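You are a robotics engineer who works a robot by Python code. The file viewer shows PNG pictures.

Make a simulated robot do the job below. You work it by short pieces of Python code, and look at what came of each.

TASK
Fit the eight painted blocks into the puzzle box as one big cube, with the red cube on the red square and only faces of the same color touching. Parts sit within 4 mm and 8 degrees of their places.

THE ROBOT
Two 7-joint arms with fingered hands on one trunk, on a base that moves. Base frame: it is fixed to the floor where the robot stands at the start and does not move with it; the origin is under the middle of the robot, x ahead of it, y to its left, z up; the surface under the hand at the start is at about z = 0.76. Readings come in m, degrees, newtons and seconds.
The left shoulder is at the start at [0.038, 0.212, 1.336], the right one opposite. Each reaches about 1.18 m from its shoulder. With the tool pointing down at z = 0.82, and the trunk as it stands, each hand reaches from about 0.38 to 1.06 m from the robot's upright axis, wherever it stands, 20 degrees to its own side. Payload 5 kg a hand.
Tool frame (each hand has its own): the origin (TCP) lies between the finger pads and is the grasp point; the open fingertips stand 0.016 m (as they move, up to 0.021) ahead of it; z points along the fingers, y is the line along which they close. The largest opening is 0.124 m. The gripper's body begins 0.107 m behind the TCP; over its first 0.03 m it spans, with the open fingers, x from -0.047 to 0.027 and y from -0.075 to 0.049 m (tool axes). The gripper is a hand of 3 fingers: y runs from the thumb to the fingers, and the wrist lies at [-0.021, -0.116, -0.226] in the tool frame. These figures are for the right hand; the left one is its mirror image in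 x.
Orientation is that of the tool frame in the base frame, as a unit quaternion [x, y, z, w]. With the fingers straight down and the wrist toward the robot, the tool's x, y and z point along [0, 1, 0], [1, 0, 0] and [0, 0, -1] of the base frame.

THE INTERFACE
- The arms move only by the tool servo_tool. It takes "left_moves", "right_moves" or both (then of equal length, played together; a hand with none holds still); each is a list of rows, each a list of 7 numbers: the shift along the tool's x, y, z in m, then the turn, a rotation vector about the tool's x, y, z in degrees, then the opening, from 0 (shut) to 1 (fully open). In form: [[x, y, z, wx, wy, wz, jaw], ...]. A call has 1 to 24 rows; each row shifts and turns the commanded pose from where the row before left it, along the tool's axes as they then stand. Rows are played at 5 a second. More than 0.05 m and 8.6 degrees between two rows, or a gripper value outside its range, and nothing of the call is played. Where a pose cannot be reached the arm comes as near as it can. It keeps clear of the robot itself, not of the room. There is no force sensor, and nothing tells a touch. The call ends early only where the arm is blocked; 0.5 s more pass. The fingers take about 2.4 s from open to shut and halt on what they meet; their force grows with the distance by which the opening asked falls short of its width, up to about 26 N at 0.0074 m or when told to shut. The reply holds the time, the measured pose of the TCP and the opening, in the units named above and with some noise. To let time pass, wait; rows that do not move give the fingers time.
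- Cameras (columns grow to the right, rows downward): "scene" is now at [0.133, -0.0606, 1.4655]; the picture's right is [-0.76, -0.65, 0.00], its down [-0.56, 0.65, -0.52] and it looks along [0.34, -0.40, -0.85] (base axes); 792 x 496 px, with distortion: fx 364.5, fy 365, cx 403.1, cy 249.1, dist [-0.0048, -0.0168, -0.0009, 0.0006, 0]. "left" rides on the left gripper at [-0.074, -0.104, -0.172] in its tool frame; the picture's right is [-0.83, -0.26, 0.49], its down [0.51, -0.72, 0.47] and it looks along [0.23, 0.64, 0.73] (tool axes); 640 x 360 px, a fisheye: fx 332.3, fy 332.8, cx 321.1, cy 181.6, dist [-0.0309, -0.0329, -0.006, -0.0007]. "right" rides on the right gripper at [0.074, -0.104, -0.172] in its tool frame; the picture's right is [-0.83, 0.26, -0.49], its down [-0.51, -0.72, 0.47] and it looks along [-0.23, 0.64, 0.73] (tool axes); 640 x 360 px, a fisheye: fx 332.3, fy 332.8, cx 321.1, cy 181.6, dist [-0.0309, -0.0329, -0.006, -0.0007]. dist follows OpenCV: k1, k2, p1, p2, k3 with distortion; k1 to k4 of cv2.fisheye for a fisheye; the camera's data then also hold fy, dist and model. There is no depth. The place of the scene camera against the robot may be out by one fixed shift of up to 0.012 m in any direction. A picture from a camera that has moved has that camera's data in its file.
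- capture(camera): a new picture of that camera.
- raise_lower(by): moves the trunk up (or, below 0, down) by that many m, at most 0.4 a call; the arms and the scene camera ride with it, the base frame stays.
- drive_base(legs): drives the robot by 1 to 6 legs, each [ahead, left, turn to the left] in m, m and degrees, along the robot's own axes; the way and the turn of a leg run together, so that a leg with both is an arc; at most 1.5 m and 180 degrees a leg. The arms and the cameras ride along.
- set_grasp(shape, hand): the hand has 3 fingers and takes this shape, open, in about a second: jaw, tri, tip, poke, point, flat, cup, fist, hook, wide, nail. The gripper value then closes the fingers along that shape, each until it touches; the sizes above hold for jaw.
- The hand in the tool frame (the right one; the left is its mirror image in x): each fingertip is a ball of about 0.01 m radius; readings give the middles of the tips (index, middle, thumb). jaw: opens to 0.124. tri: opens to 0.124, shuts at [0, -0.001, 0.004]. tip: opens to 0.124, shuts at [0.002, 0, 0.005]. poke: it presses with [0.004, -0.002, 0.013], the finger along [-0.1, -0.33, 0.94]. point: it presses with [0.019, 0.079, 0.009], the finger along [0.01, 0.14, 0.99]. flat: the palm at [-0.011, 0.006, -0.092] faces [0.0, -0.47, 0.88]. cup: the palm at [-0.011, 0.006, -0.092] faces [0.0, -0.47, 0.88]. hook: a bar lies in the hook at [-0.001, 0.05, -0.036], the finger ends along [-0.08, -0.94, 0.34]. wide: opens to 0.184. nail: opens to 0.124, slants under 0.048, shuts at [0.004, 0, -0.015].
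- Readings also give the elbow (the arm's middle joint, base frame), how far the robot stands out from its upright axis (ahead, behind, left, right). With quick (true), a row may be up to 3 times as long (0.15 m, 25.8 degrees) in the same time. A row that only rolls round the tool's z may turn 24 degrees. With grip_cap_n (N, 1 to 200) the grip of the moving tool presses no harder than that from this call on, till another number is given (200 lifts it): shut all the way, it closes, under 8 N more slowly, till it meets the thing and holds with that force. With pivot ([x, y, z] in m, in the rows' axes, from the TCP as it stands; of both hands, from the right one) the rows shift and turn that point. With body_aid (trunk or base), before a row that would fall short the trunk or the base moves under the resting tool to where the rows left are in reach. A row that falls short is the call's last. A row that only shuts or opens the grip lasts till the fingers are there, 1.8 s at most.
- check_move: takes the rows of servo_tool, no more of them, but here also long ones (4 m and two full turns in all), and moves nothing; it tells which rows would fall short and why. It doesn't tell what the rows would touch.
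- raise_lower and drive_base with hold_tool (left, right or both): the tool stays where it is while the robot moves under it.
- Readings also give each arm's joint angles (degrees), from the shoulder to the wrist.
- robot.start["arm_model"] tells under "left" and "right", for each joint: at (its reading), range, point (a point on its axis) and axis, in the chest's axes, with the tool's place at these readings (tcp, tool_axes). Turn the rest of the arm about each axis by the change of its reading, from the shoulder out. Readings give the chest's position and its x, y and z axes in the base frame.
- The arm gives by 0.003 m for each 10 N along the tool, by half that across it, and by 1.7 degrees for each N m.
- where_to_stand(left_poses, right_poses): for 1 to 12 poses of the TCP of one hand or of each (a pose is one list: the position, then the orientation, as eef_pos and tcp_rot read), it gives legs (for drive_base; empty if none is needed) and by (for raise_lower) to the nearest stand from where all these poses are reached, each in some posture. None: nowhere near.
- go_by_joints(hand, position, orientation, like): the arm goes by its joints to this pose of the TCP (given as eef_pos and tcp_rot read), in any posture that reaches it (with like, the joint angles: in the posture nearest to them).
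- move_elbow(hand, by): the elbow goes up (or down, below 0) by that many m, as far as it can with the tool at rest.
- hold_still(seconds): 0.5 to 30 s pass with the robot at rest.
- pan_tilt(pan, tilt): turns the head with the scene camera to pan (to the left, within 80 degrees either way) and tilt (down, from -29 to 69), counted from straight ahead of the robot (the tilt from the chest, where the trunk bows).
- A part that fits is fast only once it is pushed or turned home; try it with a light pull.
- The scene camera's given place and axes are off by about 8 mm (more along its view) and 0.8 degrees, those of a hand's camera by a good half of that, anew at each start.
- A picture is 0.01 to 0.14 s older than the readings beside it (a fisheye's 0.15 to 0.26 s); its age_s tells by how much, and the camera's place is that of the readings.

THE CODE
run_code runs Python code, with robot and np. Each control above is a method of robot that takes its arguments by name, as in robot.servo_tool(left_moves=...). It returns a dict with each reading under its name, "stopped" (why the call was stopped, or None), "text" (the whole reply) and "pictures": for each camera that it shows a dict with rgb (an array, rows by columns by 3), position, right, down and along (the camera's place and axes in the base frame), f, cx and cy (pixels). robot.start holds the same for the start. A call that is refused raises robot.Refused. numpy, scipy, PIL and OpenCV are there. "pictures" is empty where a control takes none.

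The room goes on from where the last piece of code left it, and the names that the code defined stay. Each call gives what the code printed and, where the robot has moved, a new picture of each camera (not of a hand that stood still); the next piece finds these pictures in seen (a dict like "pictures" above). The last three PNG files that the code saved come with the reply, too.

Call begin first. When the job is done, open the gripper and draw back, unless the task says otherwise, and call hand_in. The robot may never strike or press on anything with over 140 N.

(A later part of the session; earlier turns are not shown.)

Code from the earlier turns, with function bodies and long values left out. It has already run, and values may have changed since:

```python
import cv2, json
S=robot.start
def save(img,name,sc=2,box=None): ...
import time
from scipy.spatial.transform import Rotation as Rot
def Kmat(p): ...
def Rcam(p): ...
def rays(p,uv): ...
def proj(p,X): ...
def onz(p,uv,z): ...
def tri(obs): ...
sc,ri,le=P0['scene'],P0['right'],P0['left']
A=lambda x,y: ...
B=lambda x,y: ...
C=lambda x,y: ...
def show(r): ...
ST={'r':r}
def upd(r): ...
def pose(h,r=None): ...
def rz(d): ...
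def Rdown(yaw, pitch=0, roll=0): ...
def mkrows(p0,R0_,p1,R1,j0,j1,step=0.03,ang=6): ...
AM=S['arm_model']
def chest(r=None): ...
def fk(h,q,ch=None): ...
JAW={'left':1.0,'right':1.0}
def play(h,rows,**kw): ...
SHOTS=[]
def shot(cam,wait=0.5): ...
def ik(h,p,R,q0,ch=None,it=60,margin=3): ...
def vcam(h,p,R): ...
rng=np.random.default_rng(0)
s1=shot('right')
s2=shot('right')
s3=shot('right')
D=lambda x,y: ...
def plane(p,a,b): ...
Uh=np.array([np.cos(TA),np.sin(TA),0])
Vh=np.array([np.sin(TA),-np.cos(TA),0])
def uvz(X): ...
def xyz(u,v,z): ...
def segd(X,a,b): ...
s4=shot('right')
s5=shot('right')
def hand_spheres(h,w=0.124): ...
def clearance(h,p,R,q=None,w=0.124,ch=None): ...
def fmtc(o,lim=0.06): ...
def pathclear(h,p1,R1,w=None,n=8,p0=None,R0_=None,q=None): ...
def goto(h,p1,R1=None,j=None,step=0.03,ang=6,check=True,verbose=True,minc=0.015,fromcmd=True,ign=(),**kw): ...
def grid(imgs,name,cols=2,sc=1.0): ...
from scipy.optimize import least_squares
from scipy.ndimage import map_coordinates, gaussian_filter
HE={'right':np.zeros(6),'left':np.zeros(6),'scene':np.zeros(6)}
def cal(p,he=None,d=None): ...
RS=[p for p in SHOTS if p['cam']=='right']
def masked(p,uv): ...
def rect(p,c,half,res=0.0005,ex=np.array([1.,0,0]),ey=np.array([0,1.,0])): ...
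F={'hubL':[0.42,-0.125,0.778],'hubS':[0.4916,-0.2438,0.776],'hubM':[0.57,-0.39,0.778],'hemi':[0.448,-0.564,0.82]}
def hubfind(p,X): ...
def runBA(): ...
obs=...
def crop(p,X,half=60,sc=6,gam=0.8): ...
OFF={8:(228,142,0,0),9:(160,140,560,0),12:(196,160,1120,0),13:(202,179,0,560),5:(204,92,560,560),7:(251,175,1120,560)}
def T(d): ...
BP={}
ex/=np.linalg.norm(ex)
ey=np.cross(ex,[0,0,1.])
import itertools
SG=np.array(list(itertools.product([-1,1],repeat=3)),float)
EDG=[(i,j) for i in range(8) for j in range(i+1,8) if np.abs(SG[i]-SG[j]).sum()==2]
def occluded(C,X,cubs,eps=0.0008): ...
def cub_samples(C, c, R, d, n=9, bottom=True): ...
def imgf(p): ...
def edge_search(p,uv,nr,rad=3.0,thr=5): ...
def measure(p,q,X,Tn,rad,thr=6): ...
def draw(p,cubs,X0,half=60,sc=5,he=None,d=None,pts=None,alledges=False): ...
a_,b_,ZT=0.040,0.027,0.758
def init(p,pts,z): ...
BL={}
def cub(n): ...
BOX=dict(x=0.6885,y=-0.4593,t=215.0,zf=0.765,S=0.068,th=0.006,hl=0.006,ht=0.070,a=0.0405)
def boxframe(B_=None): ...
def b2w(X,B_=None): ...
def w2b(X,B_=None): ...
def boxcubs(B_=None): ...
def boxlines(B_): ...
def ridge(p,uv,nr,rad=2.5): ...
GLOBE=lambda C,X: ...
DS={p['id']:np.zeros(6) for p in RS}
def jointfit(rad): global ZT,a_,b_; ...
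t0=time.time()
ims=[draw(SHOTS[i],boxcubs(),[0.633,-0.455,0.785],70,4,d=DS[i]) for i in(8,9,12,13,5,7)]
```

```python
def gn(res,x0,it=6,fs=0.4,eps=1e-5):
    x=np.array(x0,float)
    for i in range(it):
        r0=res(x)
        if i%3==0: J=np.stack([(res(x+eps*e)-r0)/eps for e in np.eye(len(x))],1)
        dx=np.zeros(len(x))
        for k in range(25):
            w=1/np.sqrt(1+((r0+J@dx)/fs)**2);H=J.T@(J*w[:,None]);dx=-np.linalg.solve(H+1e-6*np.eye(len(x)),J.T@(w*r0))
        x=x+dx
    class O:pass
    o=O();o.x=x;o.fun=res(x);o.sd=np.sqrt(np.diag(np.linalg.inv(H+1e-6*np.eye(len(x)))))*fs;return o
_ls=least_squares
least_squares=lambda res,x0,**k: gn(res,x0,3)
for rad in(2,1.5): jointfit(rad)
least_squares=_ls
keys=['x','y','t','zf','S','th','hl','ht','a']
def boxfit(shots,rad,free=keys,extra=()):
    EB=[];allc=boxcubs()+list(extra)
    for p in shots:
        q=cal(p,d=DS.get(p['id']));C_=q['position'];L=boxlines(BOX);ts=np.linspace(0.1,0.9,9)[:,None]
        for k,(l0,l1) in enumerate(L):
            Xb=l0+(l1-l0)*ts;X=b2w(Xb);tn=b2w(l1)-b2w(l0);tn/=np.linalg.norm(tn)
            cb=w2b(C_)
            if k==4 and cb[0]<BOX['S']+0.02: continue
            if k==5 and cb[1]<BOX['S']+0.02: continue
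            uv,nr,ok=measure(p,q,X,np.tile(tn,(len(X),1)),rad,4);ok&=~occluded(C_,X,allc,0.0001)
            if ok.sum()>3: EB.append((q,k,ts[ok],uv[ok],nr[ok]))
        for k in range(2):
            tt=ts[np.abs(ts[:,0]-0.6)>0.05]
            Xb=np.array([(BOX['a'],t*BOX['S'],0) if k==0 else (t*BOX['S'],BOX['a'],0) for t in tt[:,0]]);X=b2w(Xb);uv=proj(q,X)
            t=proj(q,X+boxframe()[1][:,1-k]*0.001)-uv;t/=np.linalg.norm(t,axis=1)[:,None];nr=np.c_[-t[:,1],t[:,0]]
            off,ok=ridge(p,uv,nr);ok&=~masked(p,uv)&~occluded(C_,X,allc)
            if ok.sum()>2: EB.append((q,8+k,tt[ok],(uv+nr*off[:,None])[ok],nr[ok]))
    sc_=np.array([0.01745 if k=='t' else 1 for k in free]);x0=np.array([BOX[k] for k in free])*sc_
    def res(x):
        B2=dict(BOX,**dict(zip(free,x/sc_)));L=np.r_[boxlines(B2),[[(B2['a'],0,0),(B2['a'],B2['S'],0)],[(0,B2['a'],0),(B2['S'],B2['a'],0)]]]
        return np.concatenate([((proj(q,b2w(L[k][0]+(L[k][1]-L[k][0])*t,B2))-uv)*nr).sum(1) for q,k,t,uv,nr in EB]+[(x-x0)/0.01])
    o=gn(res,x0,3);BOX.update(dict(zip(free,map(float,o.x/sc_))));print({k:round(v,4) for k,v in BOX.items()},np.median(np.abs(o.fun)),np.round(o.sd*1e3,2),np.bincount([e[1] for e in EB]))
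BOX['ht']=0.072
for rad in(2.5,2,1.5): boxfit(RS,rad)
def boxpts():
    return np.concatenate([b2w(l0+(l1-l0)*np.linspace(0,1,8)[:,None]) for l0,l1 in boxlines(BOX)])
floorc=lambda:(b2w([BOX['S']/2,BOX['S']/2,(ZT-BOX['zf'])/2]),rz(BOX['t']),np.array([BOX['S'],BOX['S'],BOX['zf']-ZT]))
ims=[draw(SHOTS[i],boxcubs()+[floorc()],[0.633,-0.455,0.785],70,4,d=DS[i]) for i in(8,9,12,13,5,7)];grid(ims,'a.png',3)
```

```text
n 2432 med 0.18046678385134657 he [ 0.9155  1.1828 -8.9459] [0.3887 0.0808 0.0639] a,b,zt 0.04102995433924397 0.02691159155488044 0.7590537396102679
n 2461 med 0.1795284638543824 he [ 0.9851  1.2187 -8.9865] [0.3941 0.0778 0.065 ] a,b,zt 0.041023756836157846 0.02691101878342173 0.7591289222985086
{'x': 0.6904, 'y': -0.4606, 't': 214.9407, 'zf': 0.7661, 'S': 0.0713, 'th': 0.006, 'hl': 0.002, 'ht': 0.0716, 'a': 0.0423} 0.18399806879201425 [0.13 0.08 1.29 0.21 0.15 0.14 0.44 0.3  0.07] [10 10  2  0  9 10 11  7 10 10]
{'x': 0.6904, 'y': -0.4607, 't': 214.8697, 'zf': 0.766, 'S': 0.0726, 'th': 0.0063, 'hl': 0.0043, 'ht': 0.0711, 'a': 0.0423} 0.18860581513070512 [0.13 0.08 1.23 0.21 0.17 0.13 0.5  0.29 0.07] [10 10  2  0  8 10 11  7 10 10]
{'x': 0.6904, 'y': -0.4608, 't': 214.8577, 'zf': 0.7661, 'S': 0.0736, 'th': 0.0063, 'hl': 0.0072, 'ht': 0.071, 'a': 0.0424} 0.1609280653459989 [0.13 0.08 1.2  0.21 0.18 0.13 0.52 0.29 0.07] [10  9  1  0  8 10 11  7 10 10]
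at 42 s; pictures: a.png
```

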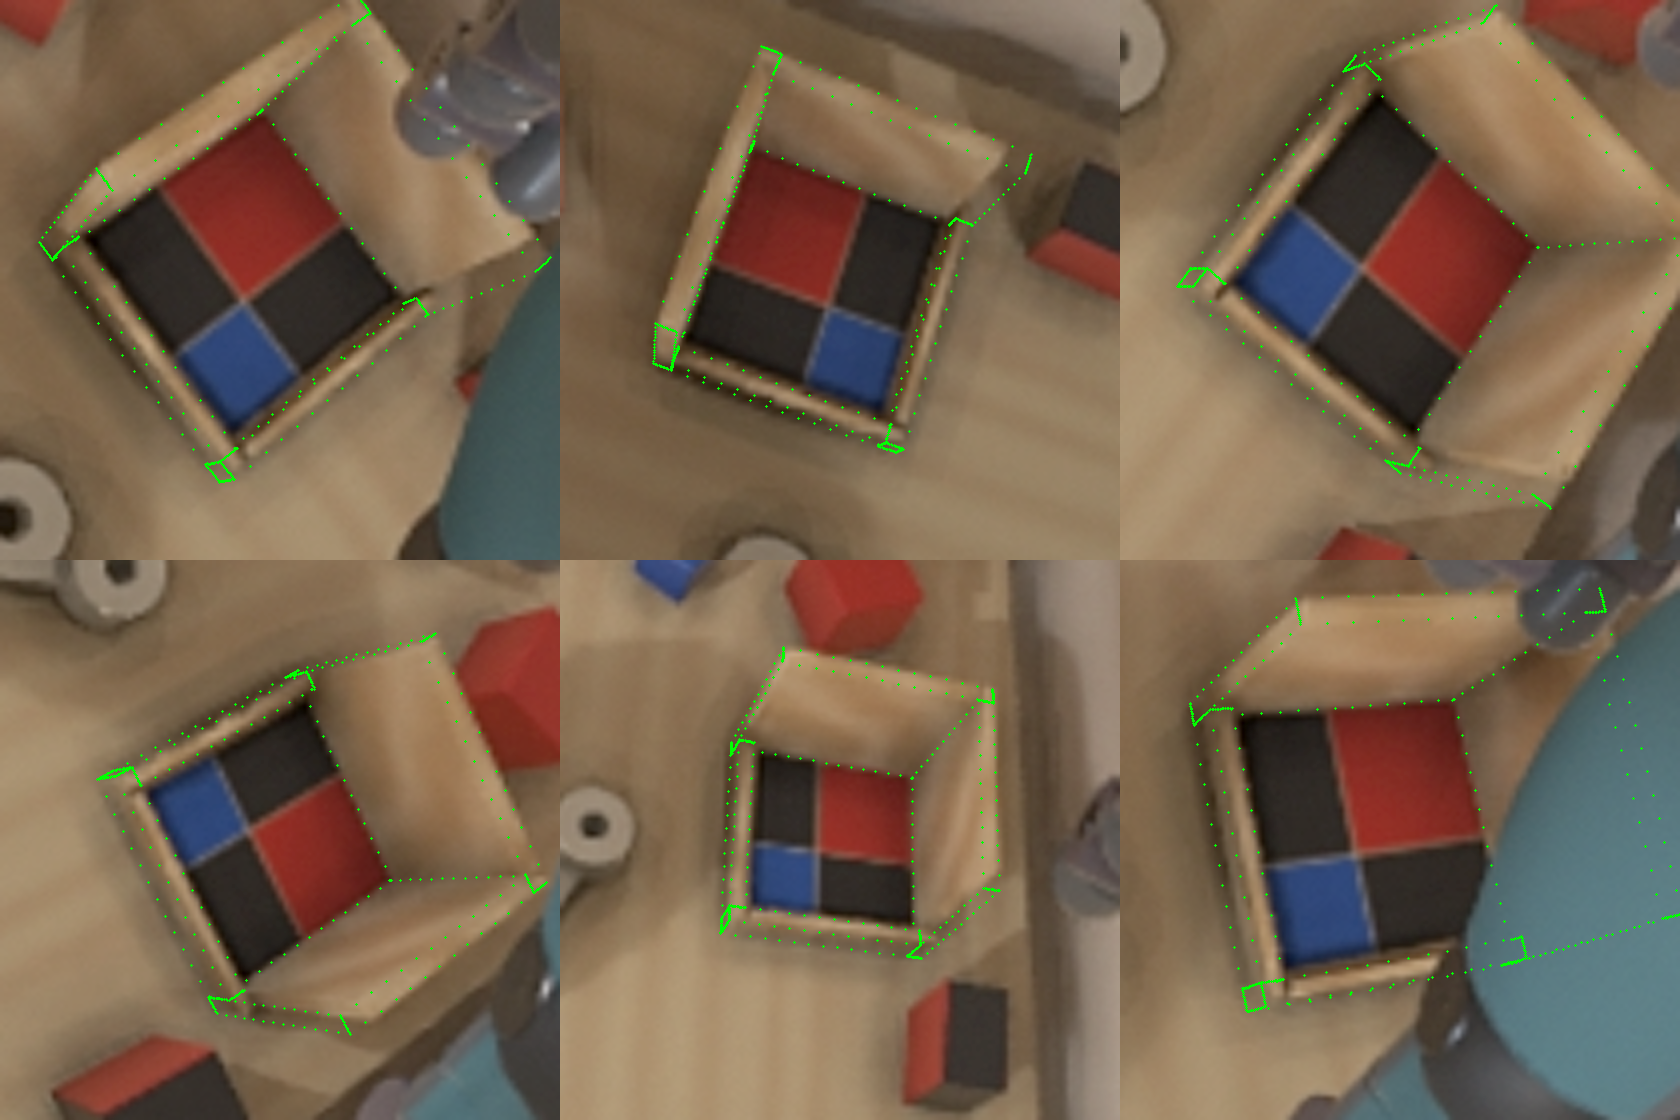

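```python
BOX.update(S=0.0705,hl=0.005)
for n in BL: print(n,np.round(uvz(cub(n)[0]),4),round(BL[n][2]-35,1))
print('box O',uvz(b2w([0,0,0])))
def _rod(ax,a):
    K=np.array([[0,-ax[2],ax[1]],[ax[2],0,-ax[0]],[-ax[1],ax[0],0]]);return np.eye(3)+np.sin(a)*K+(1-np.cos(a))*K@K
_AM={h:(np.array(AM[h]['point']),np.array(AM[h]['axis'])/np.linalg.norm(AM[h]['axis'],axis=1)[:,None],np.array(AM[h]['at']),np.array(AM[h]['tcp']),np.array(AM[h]['tool_axes']).T) for h in AM}
def fk(h,q,ch=None):
    P_,A_,at,tcp,ta=_AM[h];cp,cR=ch or chest();R=cR;t=cp;pts=[];axs=[];dq=np.radians(np.array(q)-at)
    for i in range(7):
        pts.append(R@P_[i]+t);axs.append(R@A_[i]);Ri=_rod(A_[i],dq[i]);t=t+R@(P_[i]-Ri@P_[i]);R=R@Ri
    return R@tcp+t,R@ta,np.array(pts),np.array(axs)
def spheres(h,p,R,w=0.124): L=hand_spheres(h,w);return L[:,:3]@R.T+p,L[:,3]
def sphd(A_,B_): return (np.linalg.norm(A_[0][:,None]-B_[0][None],axis=2)-A_[1][:,None]-B_[1][None]).min()
RH=[spheres('right',xyz(0.25,0.72,z),Rdown(y,0,ro),0.06) for z in(0.8,0.9) for y,ro in((35,-25),(35,0),(-55,10))]
RH=(np.concatenate([s[0] for s in RH]),np.concatenate([s[1] for s in RH]))
tg=np.array([xyz(0.265,0.735,0.77),xyz(0.22,0.735,0.88),xyz(0.33,0.735,0.88),xyz(0.2,0.72,0.77)])
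ql=ST['r']['left_joint angles'];cands=[]
for i in range(30000):
    yaw,pit,rol=rng.uniform(-90,30),rng.uniform(-60,10),rng.uniform(-50,50);p=xyz(rng.uniform(0.2,0.42),rng.uniform(0.25,0.6),rng.uniform(0.84,1.05));R=Rdown(yaw,pit,rol)
    c=vcam('left',p,R);uv=proj(c,tg)
    if masked({'cam':'left'},uv).any(): continue
    if min(clearance('left',p,R).values())<0.035: continue
    sp=spheres('left',p,R)
    if sphd(sp,RH)<0.05 or (sp[0][:,2]-sp[1]).min()<0.83: continue
    cands.append((np.linalg.norm(c['position']-tg[0]),yaw,pit,rol,p,c['position'],uv[0]))
cands.sort(key=lambda x:x[0]);print(len(cands));k=0
for d,yaw,pit,rol,p,cp,uv in cands[:150]:
    q,e=ik('left',p,Rdown(yaw,pit,rol),ql)
    if e<1e-3:
        o=clearance('left',p,Rdown(yaw,pit,rol),q)
        if min(o.values())>0.035: print(round(d,3),np.round([yaw,pit,rol]),uvz(p),'cam',uvz(cp),np.round(uv),np.round(q),fmtc(o),uvz(fk('left',q)[2][3]));k+=1
    if k>14:break
```

```text
R [0.3827 0.7394 0.7796] -65.2
B [0.3912 0.6599 0.7726] -121.7
F [0.358  0.5411 0.7726] -129.9
Q1 [0.3392 0.3886 0.7796] -36.2
Q2 [-0.126   0.7577  0.7796] -150.4
P1 [0.1766 0.7853 0.7796] -183.9
P2 [0.007  0.3436 0.7796] -170.7
Q3 [-0.2733  0.5059  0.7726] 83.7
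box O [0.3013 0.7734 0.7661]
4041
0.375 [ -8. -22.  10.] [0.3262 0.4906 0.8878] cam [0.1436 0.4607 0.9954] [544. 109.] [ 28.  -4. -57. 108. -41. -83.  41.] {'knob': 36, 'wallL': 44} [ 0.2098 -0.0315  0.8783]
0.388 [  7.  -3. -46.] [0.2874 0.561  0.8569] cam [0.2221 0.4454 1.0249] [418. 234.] [ 14. -13. -34. 105.  -7. -52.  51.] {'globe': 38, 'pinS': 45, 'wallL': 57} [ 0.0919 -0.0437  0.8755]
0.389 [  8. -51. -27.] [0.3395 0.532  0.944 ] cam [0.1572 0.4258 0.9807] [544. 332.] [ 15.  -3. -48. 108. -68. -38.  76.] {'wallL': 38, 'knob': 44} [ 0.1409 -0.1018  0.8619]
0.395 [ 11. -28. -15.] [0.3033 0.4953 0.8925] cam [0.1275 0.4501 1.0061] [546. 216.] [ 18.  -6. -54. 110. -52. -70.  63.] {'globe': 42, 'knob': 44} [ 0.1385 -0.0704  0.8664]
0.409 [-10. -58.  -9.] [0.3511 0.4862 0.9267] cam [0.1699 0.3724 0.9336] [578. 263.] [ 13.   5. -48. 111. -74. -32.  74.] {'wallL': 38, 'globe': 57} [ 0.1621 -0.1597  0.8592]
0.411 [  9. -35. -21.] [0.325  0.5001 0.9161] cam [0.1493 0.4217 1.0101] [542. 263.] [ 16.  -2. -51. 113. -51. -57.  63.] {'wallL': 42} [ 0.1465 -0.0982  0.8622]
0.412 [-49. -44.  41.] [0.3564 0.4878 0.9689] cam [0.1736 0.3773 0.9531] [588. 134.] [ 33.  11. -65. 116. -54. -59.  36.] {'wallL': 55} [ 0.3165 -0.1149  0.8897]
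0.413 [-49. -55.  38.] [0.3583 0.4701 0.9469] cam [0.1803 0.3562 0.9124] [598. 161.] [ 25.  14. -61. 114. -70. -46.  55.] {'pinL': 52, 'wallL': 54, 'globe': 58} [ 0.2778 -0.1677  0.876 ]
0.415 [-24. -32.  15.] [0.3408 0.4728 0.9056] cam [0.1556 0.3915 0.9757] [538. 120.] [ 27.   5. -58. 115. -40. -69.  36.] {'wallL': 44} [ 0.2498 -0.1011  0.872 ]
0.417 [  9. -42. -24.] [0.3248 0.5139 0.9513] cam [0.1431 0.4239 1.0202] [538. 311.] [ 17.  -2. -52. 113. -57. -52.  67.] {'wallL': 46} [ 0.1511 -0.095   0.8625]
0.42 [-17.  -2. -29.] [0.3043 0.5084 0.8529] cam [0.25   0.4092 1.0347] [421. 147.] [ 22.  -6. -33. 108.  10. -70.  26.] {'wallL': 38, 'globe': 55} [ 0.1732 -0.0494  0.8708]
0.421 [  1. -19.  -5.] [0.2957 0.4769 0.9059] cam [0.1323 0.4395 1.0392] [529. 159.] [ 22.  -6. -54. 114. -40. -82.  47.] {'globe': 47} [ 0.1649 -0.0497  0.8705]
0.422 [  7. -51. -24.] [0.3428 0.4802 0.9359] cam [0.1568 0.3804 0.9717] [568. 296.] [ 12.   2. -48. 113. -68. -40.  75.] {'wallL': 35} [ 0.1393 -0.1493  0.8592]
0.422 [ 25. -16. -39.] [0.3108 0.5162 0.9148] cam [0.172  0.4431 1.0605] [490. 304.] [ 11. -12. -44. 112. -44. -60.  73.] {'wallL': 45, 'globe': 58} [ 0.0733 -0.0607  0.8746]
0.423 [-20.   9. -17.] [0.3054 0.4844 0.8686] cam [0.2454 0.4354 1.0682] [423.  87.] [ 27. -10. -34. 108.   4. -91.  22.] {'wallL': 38} [0.1885 0.0017 0.8861]
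at 42 s; pictures: none, as the robot has not moved
```

```python
qr=ST['r']['right_joint angles'];out=[]
for i in range(4000):
    yaw,pit,rol=rng.uniform(-70,10),rng.uniform(-65,-15),rng.uniform(-30,40);p=xyz(rng.uniform(0.25,0.36),rng.uniform(0.28,0.45),rng.uniform(0.95,1.1));R=Rdown(yaw,pit,rol)
    c=vcam('left',p,R)
    if masked({'cam':'left'},proj(c,tg)).any(): continue
    d=rays(c,(505,120))[0];pr=c['position']+d*0.21
    if abs(d[2])>0.35 or pr[2]<1.02: continue
    out.append((yaw,pit,rol,p,pr,d))
print(len(out));k=0
for yaw,pit,rol,p,pr,d in out:
    R=Rdown(yaw,pit,rol);q,e=ik('left',p,R,ql)
    if e>1e-3: continue
    o=clearance('left',p,R,q)
    if min(o.values())<0.05: continue
    Rr=Rdown(np.degrees(np.arctan2(d[1],d[0]))+90,0,-np.degrees(np.arcsin(d[2])));pr=pr+Rr[:,2]*0.02
    q2,e2=ik('right',pr,Rr,qr)
    if e2>1e-3: continue
    o2=clearance('right',pr,Rr,q2);dd=sphd(spheres('left',p,R),spheres('right',pr,Rr))
    if min(o2.values())<0.05 or dd<0.05: continue
    print(np.round([yaw,pit,rol]),uvz(p),np.round(q),fmtc(o,0.1),'| R',uvz(pr),np.round(q2),fmtc(o2,0.1),round(dd,3),Rr[:,0]@d,np.round(proj(vcam('left',p,R),tg[0])));k+=1
    if k>10:break
```

```text
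997
at 42 s; pictures: none, as the robot has not moved
```

```python
from collections import Counter
cnt=Counter();good=[]
for yaw,pit,rol,p,pr,d in out[:400]:
    R=Rdown(yaw,pit,rol);q,e=ik('left',p,R,ql)
    if e>1e-3: cnt['ikL']+=1;continue
    o=clearance('left',p,R,q)
    if min(o.values())<0.04: cnt['clL']+=1;continue
    Rr=Rdown(np.degrees(np.arctan2(d[1],d[0]))+90,0,np.degrees(np.arcsin(-d[2])));pr=pr+Rr[:,2]*0.02
    q2,e2=ik('right',pr,Rr,qr)
    if e2>1e-3: cnt['ikR']+=1;last=(pr,Rr,q2,e2);continue
    o2=clearance('right',pr,Rr,q2);dd=sphd(spheres('left',p,R),spheres('right',pr,Rr))
    good.append((min(min(o2.values()),dd),yaw,pit,rol,p,pr,Rr,q,q2,o2,dd,Rr[:,0]@d))
print(cnt,len(good),last)
good.sort(key=lambda x:-x[0])
for g in good[:6]: print(np.round(g[1:4]),uvz(g[4]),uvz(g[5]),np.round(g[7]),np.round(g[8]),fmtc(g[9],0.1),g[10:])
```

```text
Counter({'ikL': 147, 'clL': 106, 'ikR': 76}) 71 (array([ 0.4004, -0.2984,  1.0377]), array([[-0.448 ,  0.8939, -0.0162],
       [ 0.8933,  0.4483,  0.0324],
       [ 0.0362,  0.    , -0.9993]]), array([-10.2088,  69.0706,  22.0911, 141.    ,  71.1312, -65.362 ,  14.3595]), np.float64(0.0370498706301808))
[ -3. -26. -28.] [0.3227 0.3791 1.0339] [0.2241 0.4561 1.0833] [ 14.   3. -38. 140. -11. -70.  37.] [-12.  99.  17. 135. 102. -39.   2.] {} (np.float64(0.04928163620802835), np.float64(-0.9999393080327723))
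[-25. -20. -29.] [0.2937 0.4474 1.0988] [0.1778 0.4856 1.1523] [ 27.  -9. -30. 133.  16. -86.  18.] [ -5.  71.  34. 141.  89. -70.  28.] {} (np.float64(0.049075651370840315), np.float64(-0.9999393079561055))
[ -1. -27. -23.] [0.2504 0.4359 1.0018] [0.1534 0.5222 1.0414] [ 15.  -1. -53. 132. -33. -70.  47.] [-10.  74.  22. 127. 103. -65. -18.] {'knob': 100} (np.float64(0.04813749182614971), np.float64(-0.9999393079943987))
[  7. -38. -22.] [0.2804 0.3876 1.0944] [0.1876 0.4855 1.1249] [ 20.   1. -59. 140. -46. -78.  48.] [ -2.  89.  19. 133. 110. -59. -19.] {} (np.float64(0.04804853374474723), np.float64(-0.9999393081204144))
[  8. -36. -19.] [0.2768 0.4227 1.0753] [0.1892 0.5261 1.1027] [ 21.  -3. -60. 134. -48. -81.  49.] [ -9.  94.  19. 125. 120. -56. -32.] {} (np.float64(0.04803953873217902), np.float64(-0.9999393080799739))
[-12. -38. -21.] [0.3121 0.403  0.9944] [0.1929 0.4667 1.024 ] [ 13.  11. -44. 134. -18. -50.  38.] [-11.  84.  14. 138.  82. -48.   7.] {'knob': 65} (np.float64(0.04797224783277727), np.float64(-0.9999393081145994))
at 42 s; pictures: none, as the robot has not moved
```

```python
g=good[4];LP=(g[4],Rdown(*g[1:4]));RP=(g[5],Rot.from_matrix(g[6]).as_matrix())
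print(fmtc(pathclear('left',xyz(0.28,0.36,1.02),Rdown(4,-18,-10))[0],0.1))
goto('left',xyz(0.28,0.36,1.02),Rdown(4,-18,-10),minc=0.005)
goto('left',*LP)
sl=shot('left');save(sl['rgb'],'a.png',2.2)
goto('right',RP[0]+Vh*0.08-Uh*0.03,RP[1])
goto('right',*RP)
sl=shot('left');save(sl['rgb'],'b.png',2.2)
```

```text
{'wallL': 27}
left at [ 0.4347 -0.1349  1.0198] err mm [-1.2 -0.6 -0.2] deg 0.3 w 0.1236 q [22.2, -1.2, -55.9, 138.2, -36.9, -99.5, 42.1] {}
left at [ 0.4697 -0.1879  1.0746] err mm [ 0.5 -0.4 -0.7] deg 0.11 w 0.1236 q [26.0, -0.5, -62.2, 134.2, -47.2, -84.9, 52.5] {}
right at [ 0.4775 -0.4042  1.0999] err mm [-0.5  1.  -2.8] deg 0.26 w 0.1241 q [-6.1, 87.8, 21.3, 115.4, 120.1, -67.8, -39.4] {'wallB': 44}
right at [ 0.4558 -0.323   1.0992] err mm [-0.9 -0.6 -3.5] deg 0.29 w 0.1241 q [-7.5, 94.3, 18.6, 125.0, 119.6, -56.4, -31.5] {}
at 48 s; pictures: scene, right, left, a.png, b.png
```

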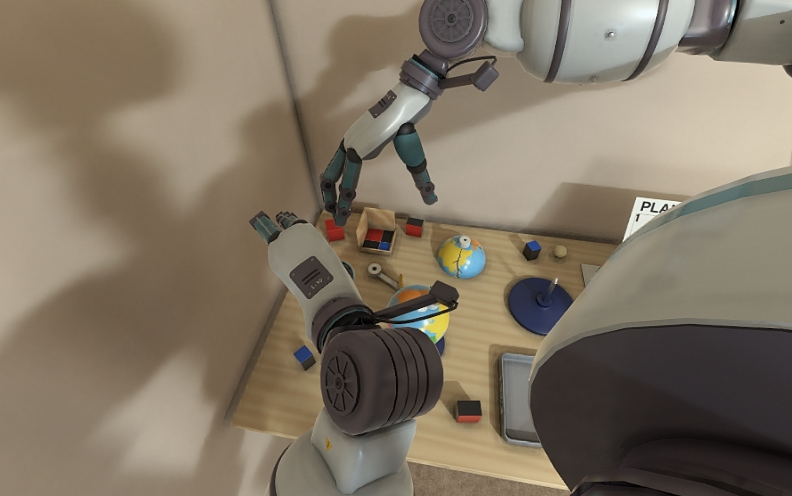

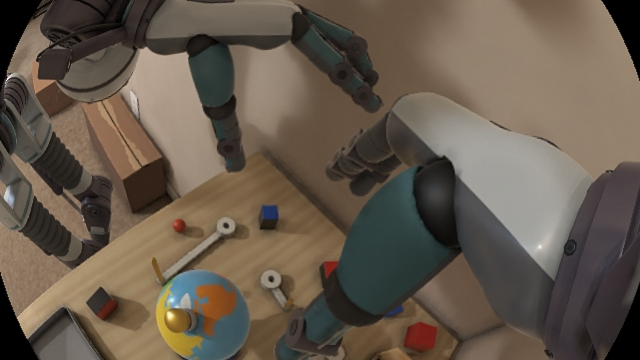

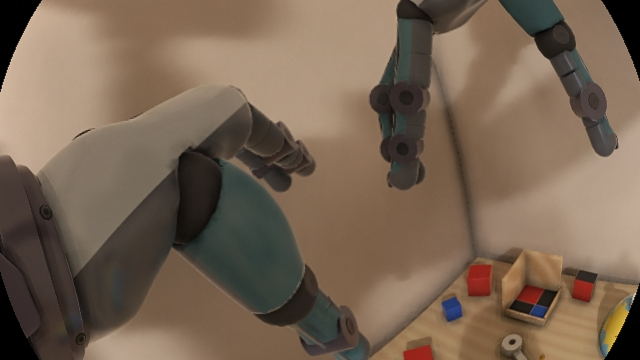

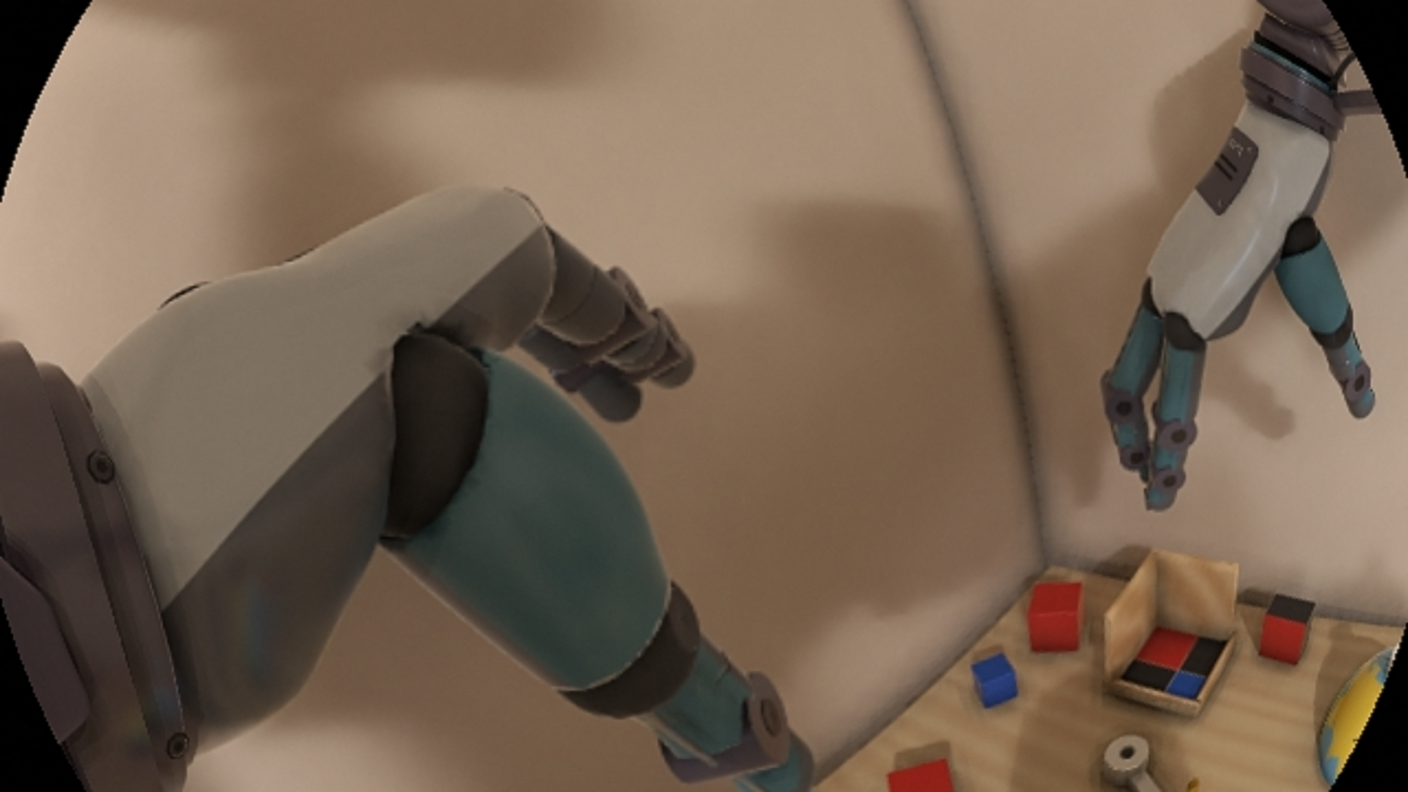

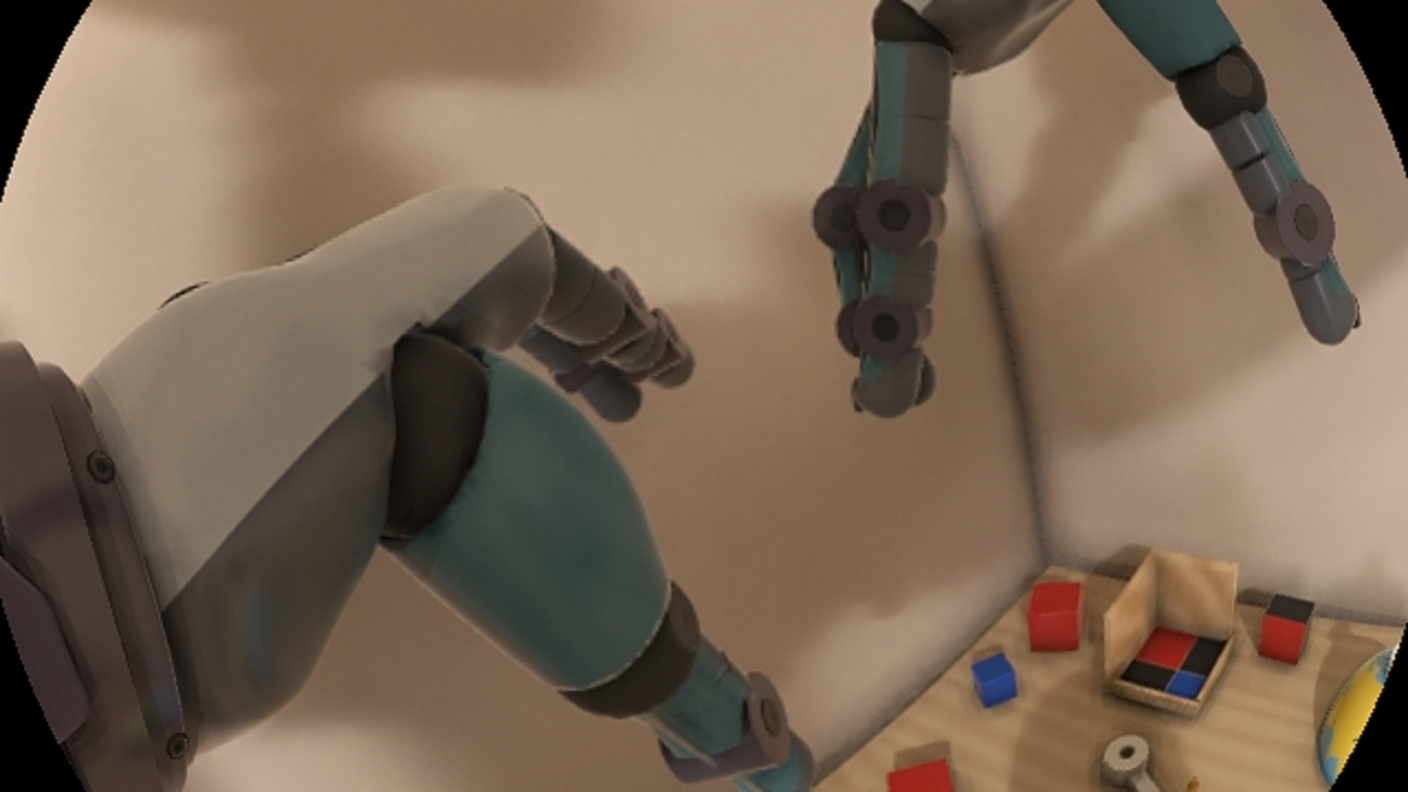

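```python
def grip(h,w,n=1,**kw):
    j=float(np.clip(w/0.124,0,1));return play(h,[[0,0,0,0,0,0,j]]*n,**kw)
def setshape(h,sh):
    r=upd(robot.set_grasp(shape=sh,hand=h));JAW[h]=1.0;return r
def sideview(p,tp,tR,x=0.0,res=0.0003,yr=(-0.075,0.085),zr=(-0.1,0.025),tips=None):
    gy,gz=np.meshgrid(np.arange(yr[1],yr[0],-res),np.arange(zr[0],zr[1],res))
    X=np.stack([np.full_like(gy,x),gy,gz],-1).reshape(-1,3)@tR.T+tp;uv=proj(cal(p),X).reshape(*gy.shape,2).astype(np.float32)
    im=cv2.remap(p['rgb'],uv[...,0],uv[...,1],cv2.INTER_CUBIC);im=(255*(im/255.)**0.7).astype(np.uint8);ov=im.copy()
    for y in np.arange(-0.07,0.081,0.01): c=int(round((yr[1]-y)/res));cv2.line(ov,(c,0),(c,im.shape[0]),(255,255,255) if abs(y)>1e-6 else (255,0,0),1)
    for z in np.arange(-0.09,0.021,0.01): c=int(round((z-zr[0])/res));cv2.line(ov,(0,c),(im.shape[1],c),(255,255,255) if abs(z)>1e-6 else (255,0,0),1)
    im=cv2.addWeighted(im,0.75,ov,0.25,0)
    if tips is not None:
        for t in tips: cv2.circle(im,(int(round((yr[1]-t[1])/res)),int(round((t[2]-zr[0])/res))),int(0.01/res),(0,255,0),1)
    return im
GS={};ims=[];ims2=[]
for sh in('jaw','tri','tip','nail'):
    if sh!='jaw': setshape('right',sh)
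    for w in(0.041,0.027,0.0):
        r=grip('right',w,2);sl=shot('left');sr=shot('right',0);GS[sh,w]=(sl,sr);r=ST['r']
        print(sh,w,r['right_width'],r['right_fingertips'])
        ims.append(sideview(sl,*pose('right'),tips=r['right_fingertips']));ims2.append(sr['rgb'][80:330,220:520])
grid(ims[:6],'a.png',3);grid(ims[6:],'b.png',3);grid(ims2,'c.png',3,1.6)
```

```text
jaw 0.041 0.0419 [[0.0075, 0.0299, 0.0053], [-0.0156, 0.0305, 0.0046], [-0.0004, -0.0306, 0.0027]]
jaw 0.027 0.0257 [[0.0084, 0.0233, 0.0038], [-0.015, 0.0233, 0.0054], [0.0003, -0.0243, 0.0042]]
jaw 0.0 0.0 [[0.0079, 0.0083, 0.0032], [-0.0148, 0.0027, 0.0039], [-0.0003, -0.0032, 0.0018]]
tri 0.041 0.0417 [[0.0116, 0.0303, 0.0042], [-0.0118, 0.0309, 0.0046], [0.0005, -0.0307, 0.0033]]
tri 0.027 0.0261 [[0.0121, 0.0227, 0.0055], [-0.0117, 0.0229, 0.0049], [0.0002, -0.0249, 0.0047]]
tri 0.0 0.0 [[0.0116, 0.004, 0.0046], [-0.0125, 0.0031, 0.0031], [0.0, -0.005, 0.0023]]
tip 0.041 0.0397 [[0.0003, 0.0307, 0.0053], [-0.0135, -0.0046, -0.057], [0.0002, -0.0322, 0.0048]]
tip 0.027 0.0277 [[0.0021, 0.0231, 0.0052], [-0.0132, -0.0032, -0.0567], [-0.0005, -0.0244, 0.0029]]
tip 0.0 0.0001 [[0.0042, 0.0045, 0.0053], [-0.0132, -0.0046, -0.0616], [0.0001, -0.0108, 0.0035]]
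nail 0.041 0.0412 [[0.0039, 0.0302, -0.0155], [-0.0135, -0.0033, -0.0556], [0.0031, -0.0307, -0.0167]]
nail 0.027 0.0269 [[0.0055, 0.0231, -0.0142], [-0.0135, -0.0033, -0.0556], [0.0034, -0.0243, -0.0161]]
nail 0.0 0.0001 [[0.007, 0.0042, -0.0155], [-0.0135, -0.0051, -0.0656], [0.0018, -0.0092, -0.0171]]
at 81 s; pictures: scene, right, a.png, b.png, c.png
```

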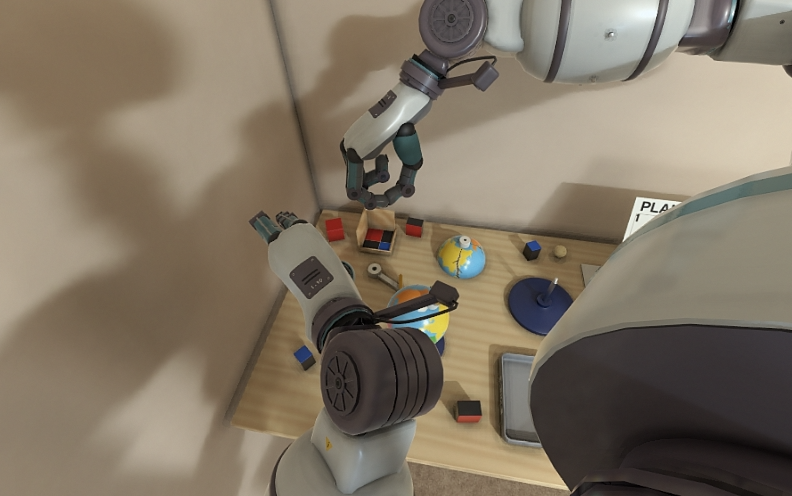

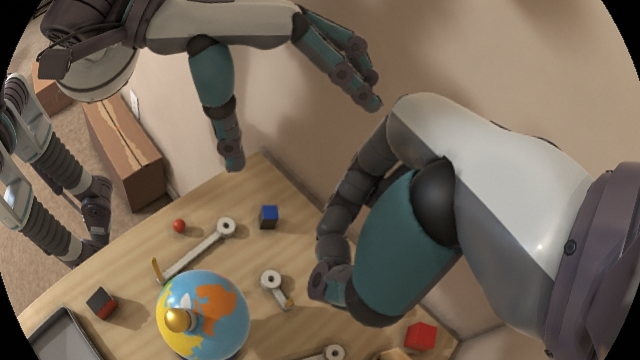

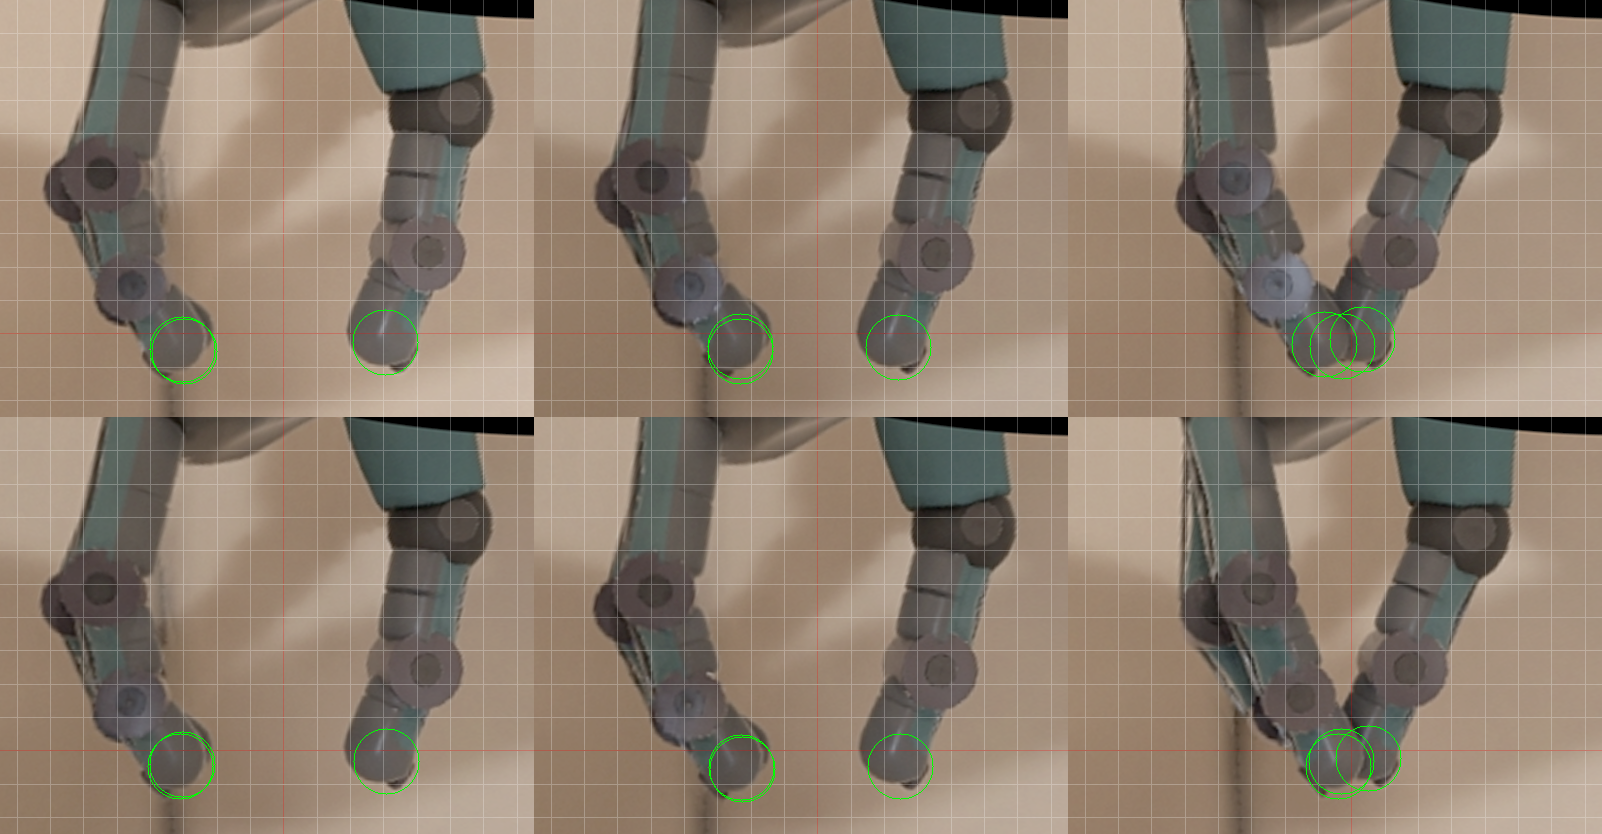

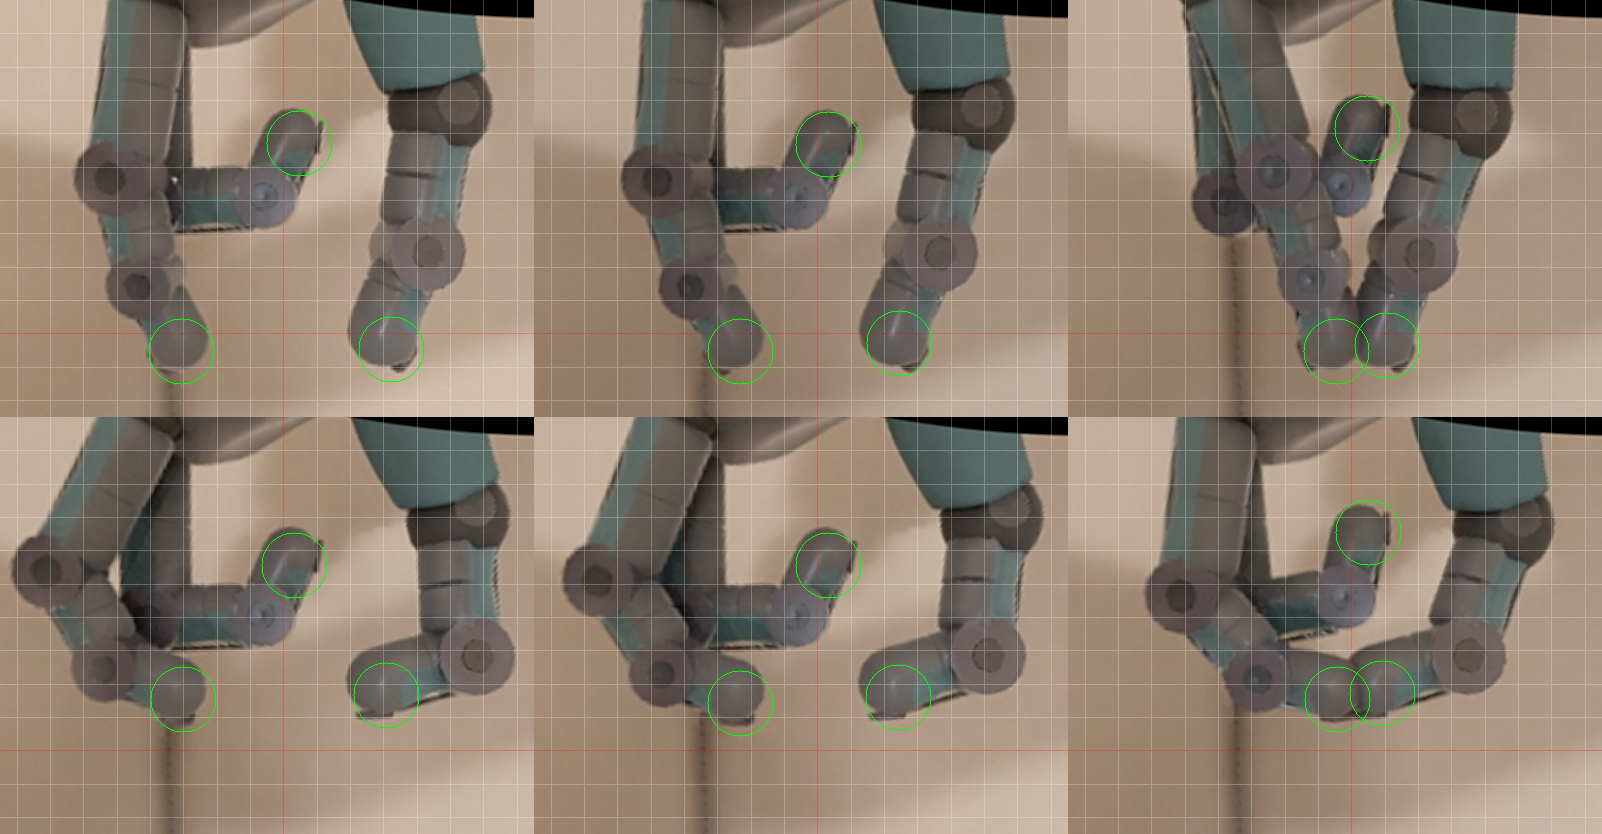

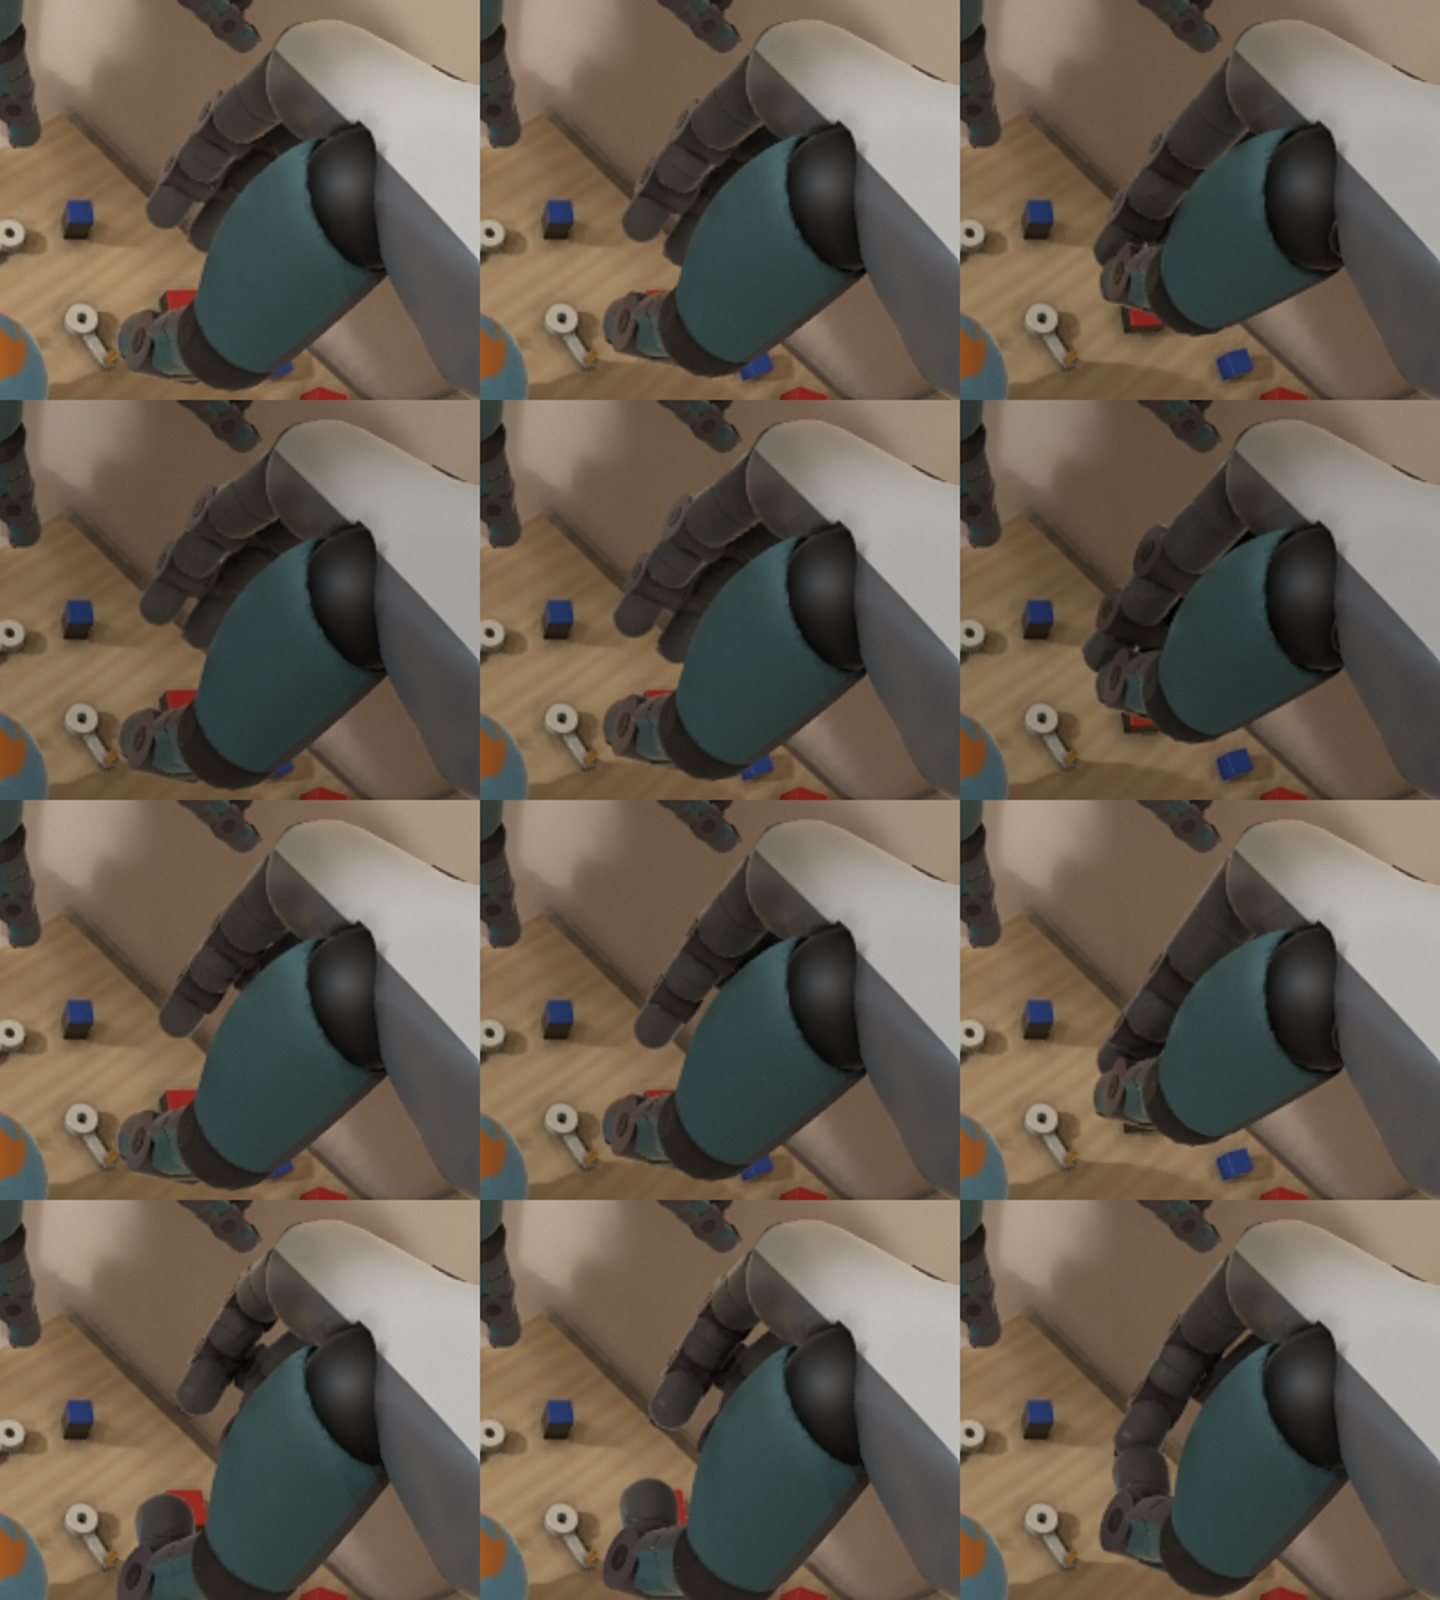

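```python
setshape('right','tip')
le['cam']='left';le['id']=-1;le['tp'],le['tR']=pose('left',S);sc['cam']='scene';sc['id']=-2
def camfit(shots,cam,rads=(6,3,2,1.5),names=None):
    for rad in rads:
        E=[];allc=[cub(n) for n in BL]+boxcubs()
        for p in shots:
            q=cal(p);C_=q['position']
            for n in names or BL:
                c,R,d=cub(n);sm=cub_samples(C_,c,R,d,5)
                U=np.array([s[0] for s in sm]);ax=np.array([s[1] for s in sm]);X=c+(U*d/2)@R.T
                if ((X-C_)@q['along']).min()<0.05: continue
                uv,nr,ok=measure(p,q,X,R.T[ax],rad);ok&=~occluded(C_,X,allc)&~GLOBE(C_,X)
                if ok.sum()>6: E.append((p,X[ok],uv[ok],nr[ok]))
        def res(x): return np.concatenate([((proj(cal(p,x),X)-uv)*nr).sum(1) for p,X,uv,nr in E]+[x[:3]/0.006*0.5,x[3:]/0.012*0.5])
        o=gn(res,HE[cam],3);HE[cam]=o.x;print(len(E),np.median(np.abs(o.fun)),o.x[:3]*1e3,np.degrees(o.x[3:]))
camfit([le,SHOTS[14],SHOTS[15]],'left',(4,3,2,1.5),['R','B','F','Q1','P1'])
ims=[draw(p,boxcubs()+[floorc(),cub('P1')],[0.625,-0.47,0.79],50,8) for p in(SHOTS[14],le)]+[crop(p,[0.625,-0.47,0.79],50,8)[0] for p in(SHOTS[14],le)]
grid(ims,'a.png',2)
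```

```text
11 0.2275360016547116 [ 0.9282  1.0131 -1.3277] [-0.302  -0.1709  0.4602]
11 0.21202986842033397 [-0.2208  1.0819 -0.52  ] [-0.2952 -0.0149  0.5393]
11 0.2076200217459848 [-0.248   0.9538 -0.4316] [-0.3073 -0.0063  0.5486]
11 0.19861680606089172 [-0.254   0.952  -0.4419] [-0.3077 -0.0067  0.5485]
at 84 s; pictures: scene, right, a.png
```

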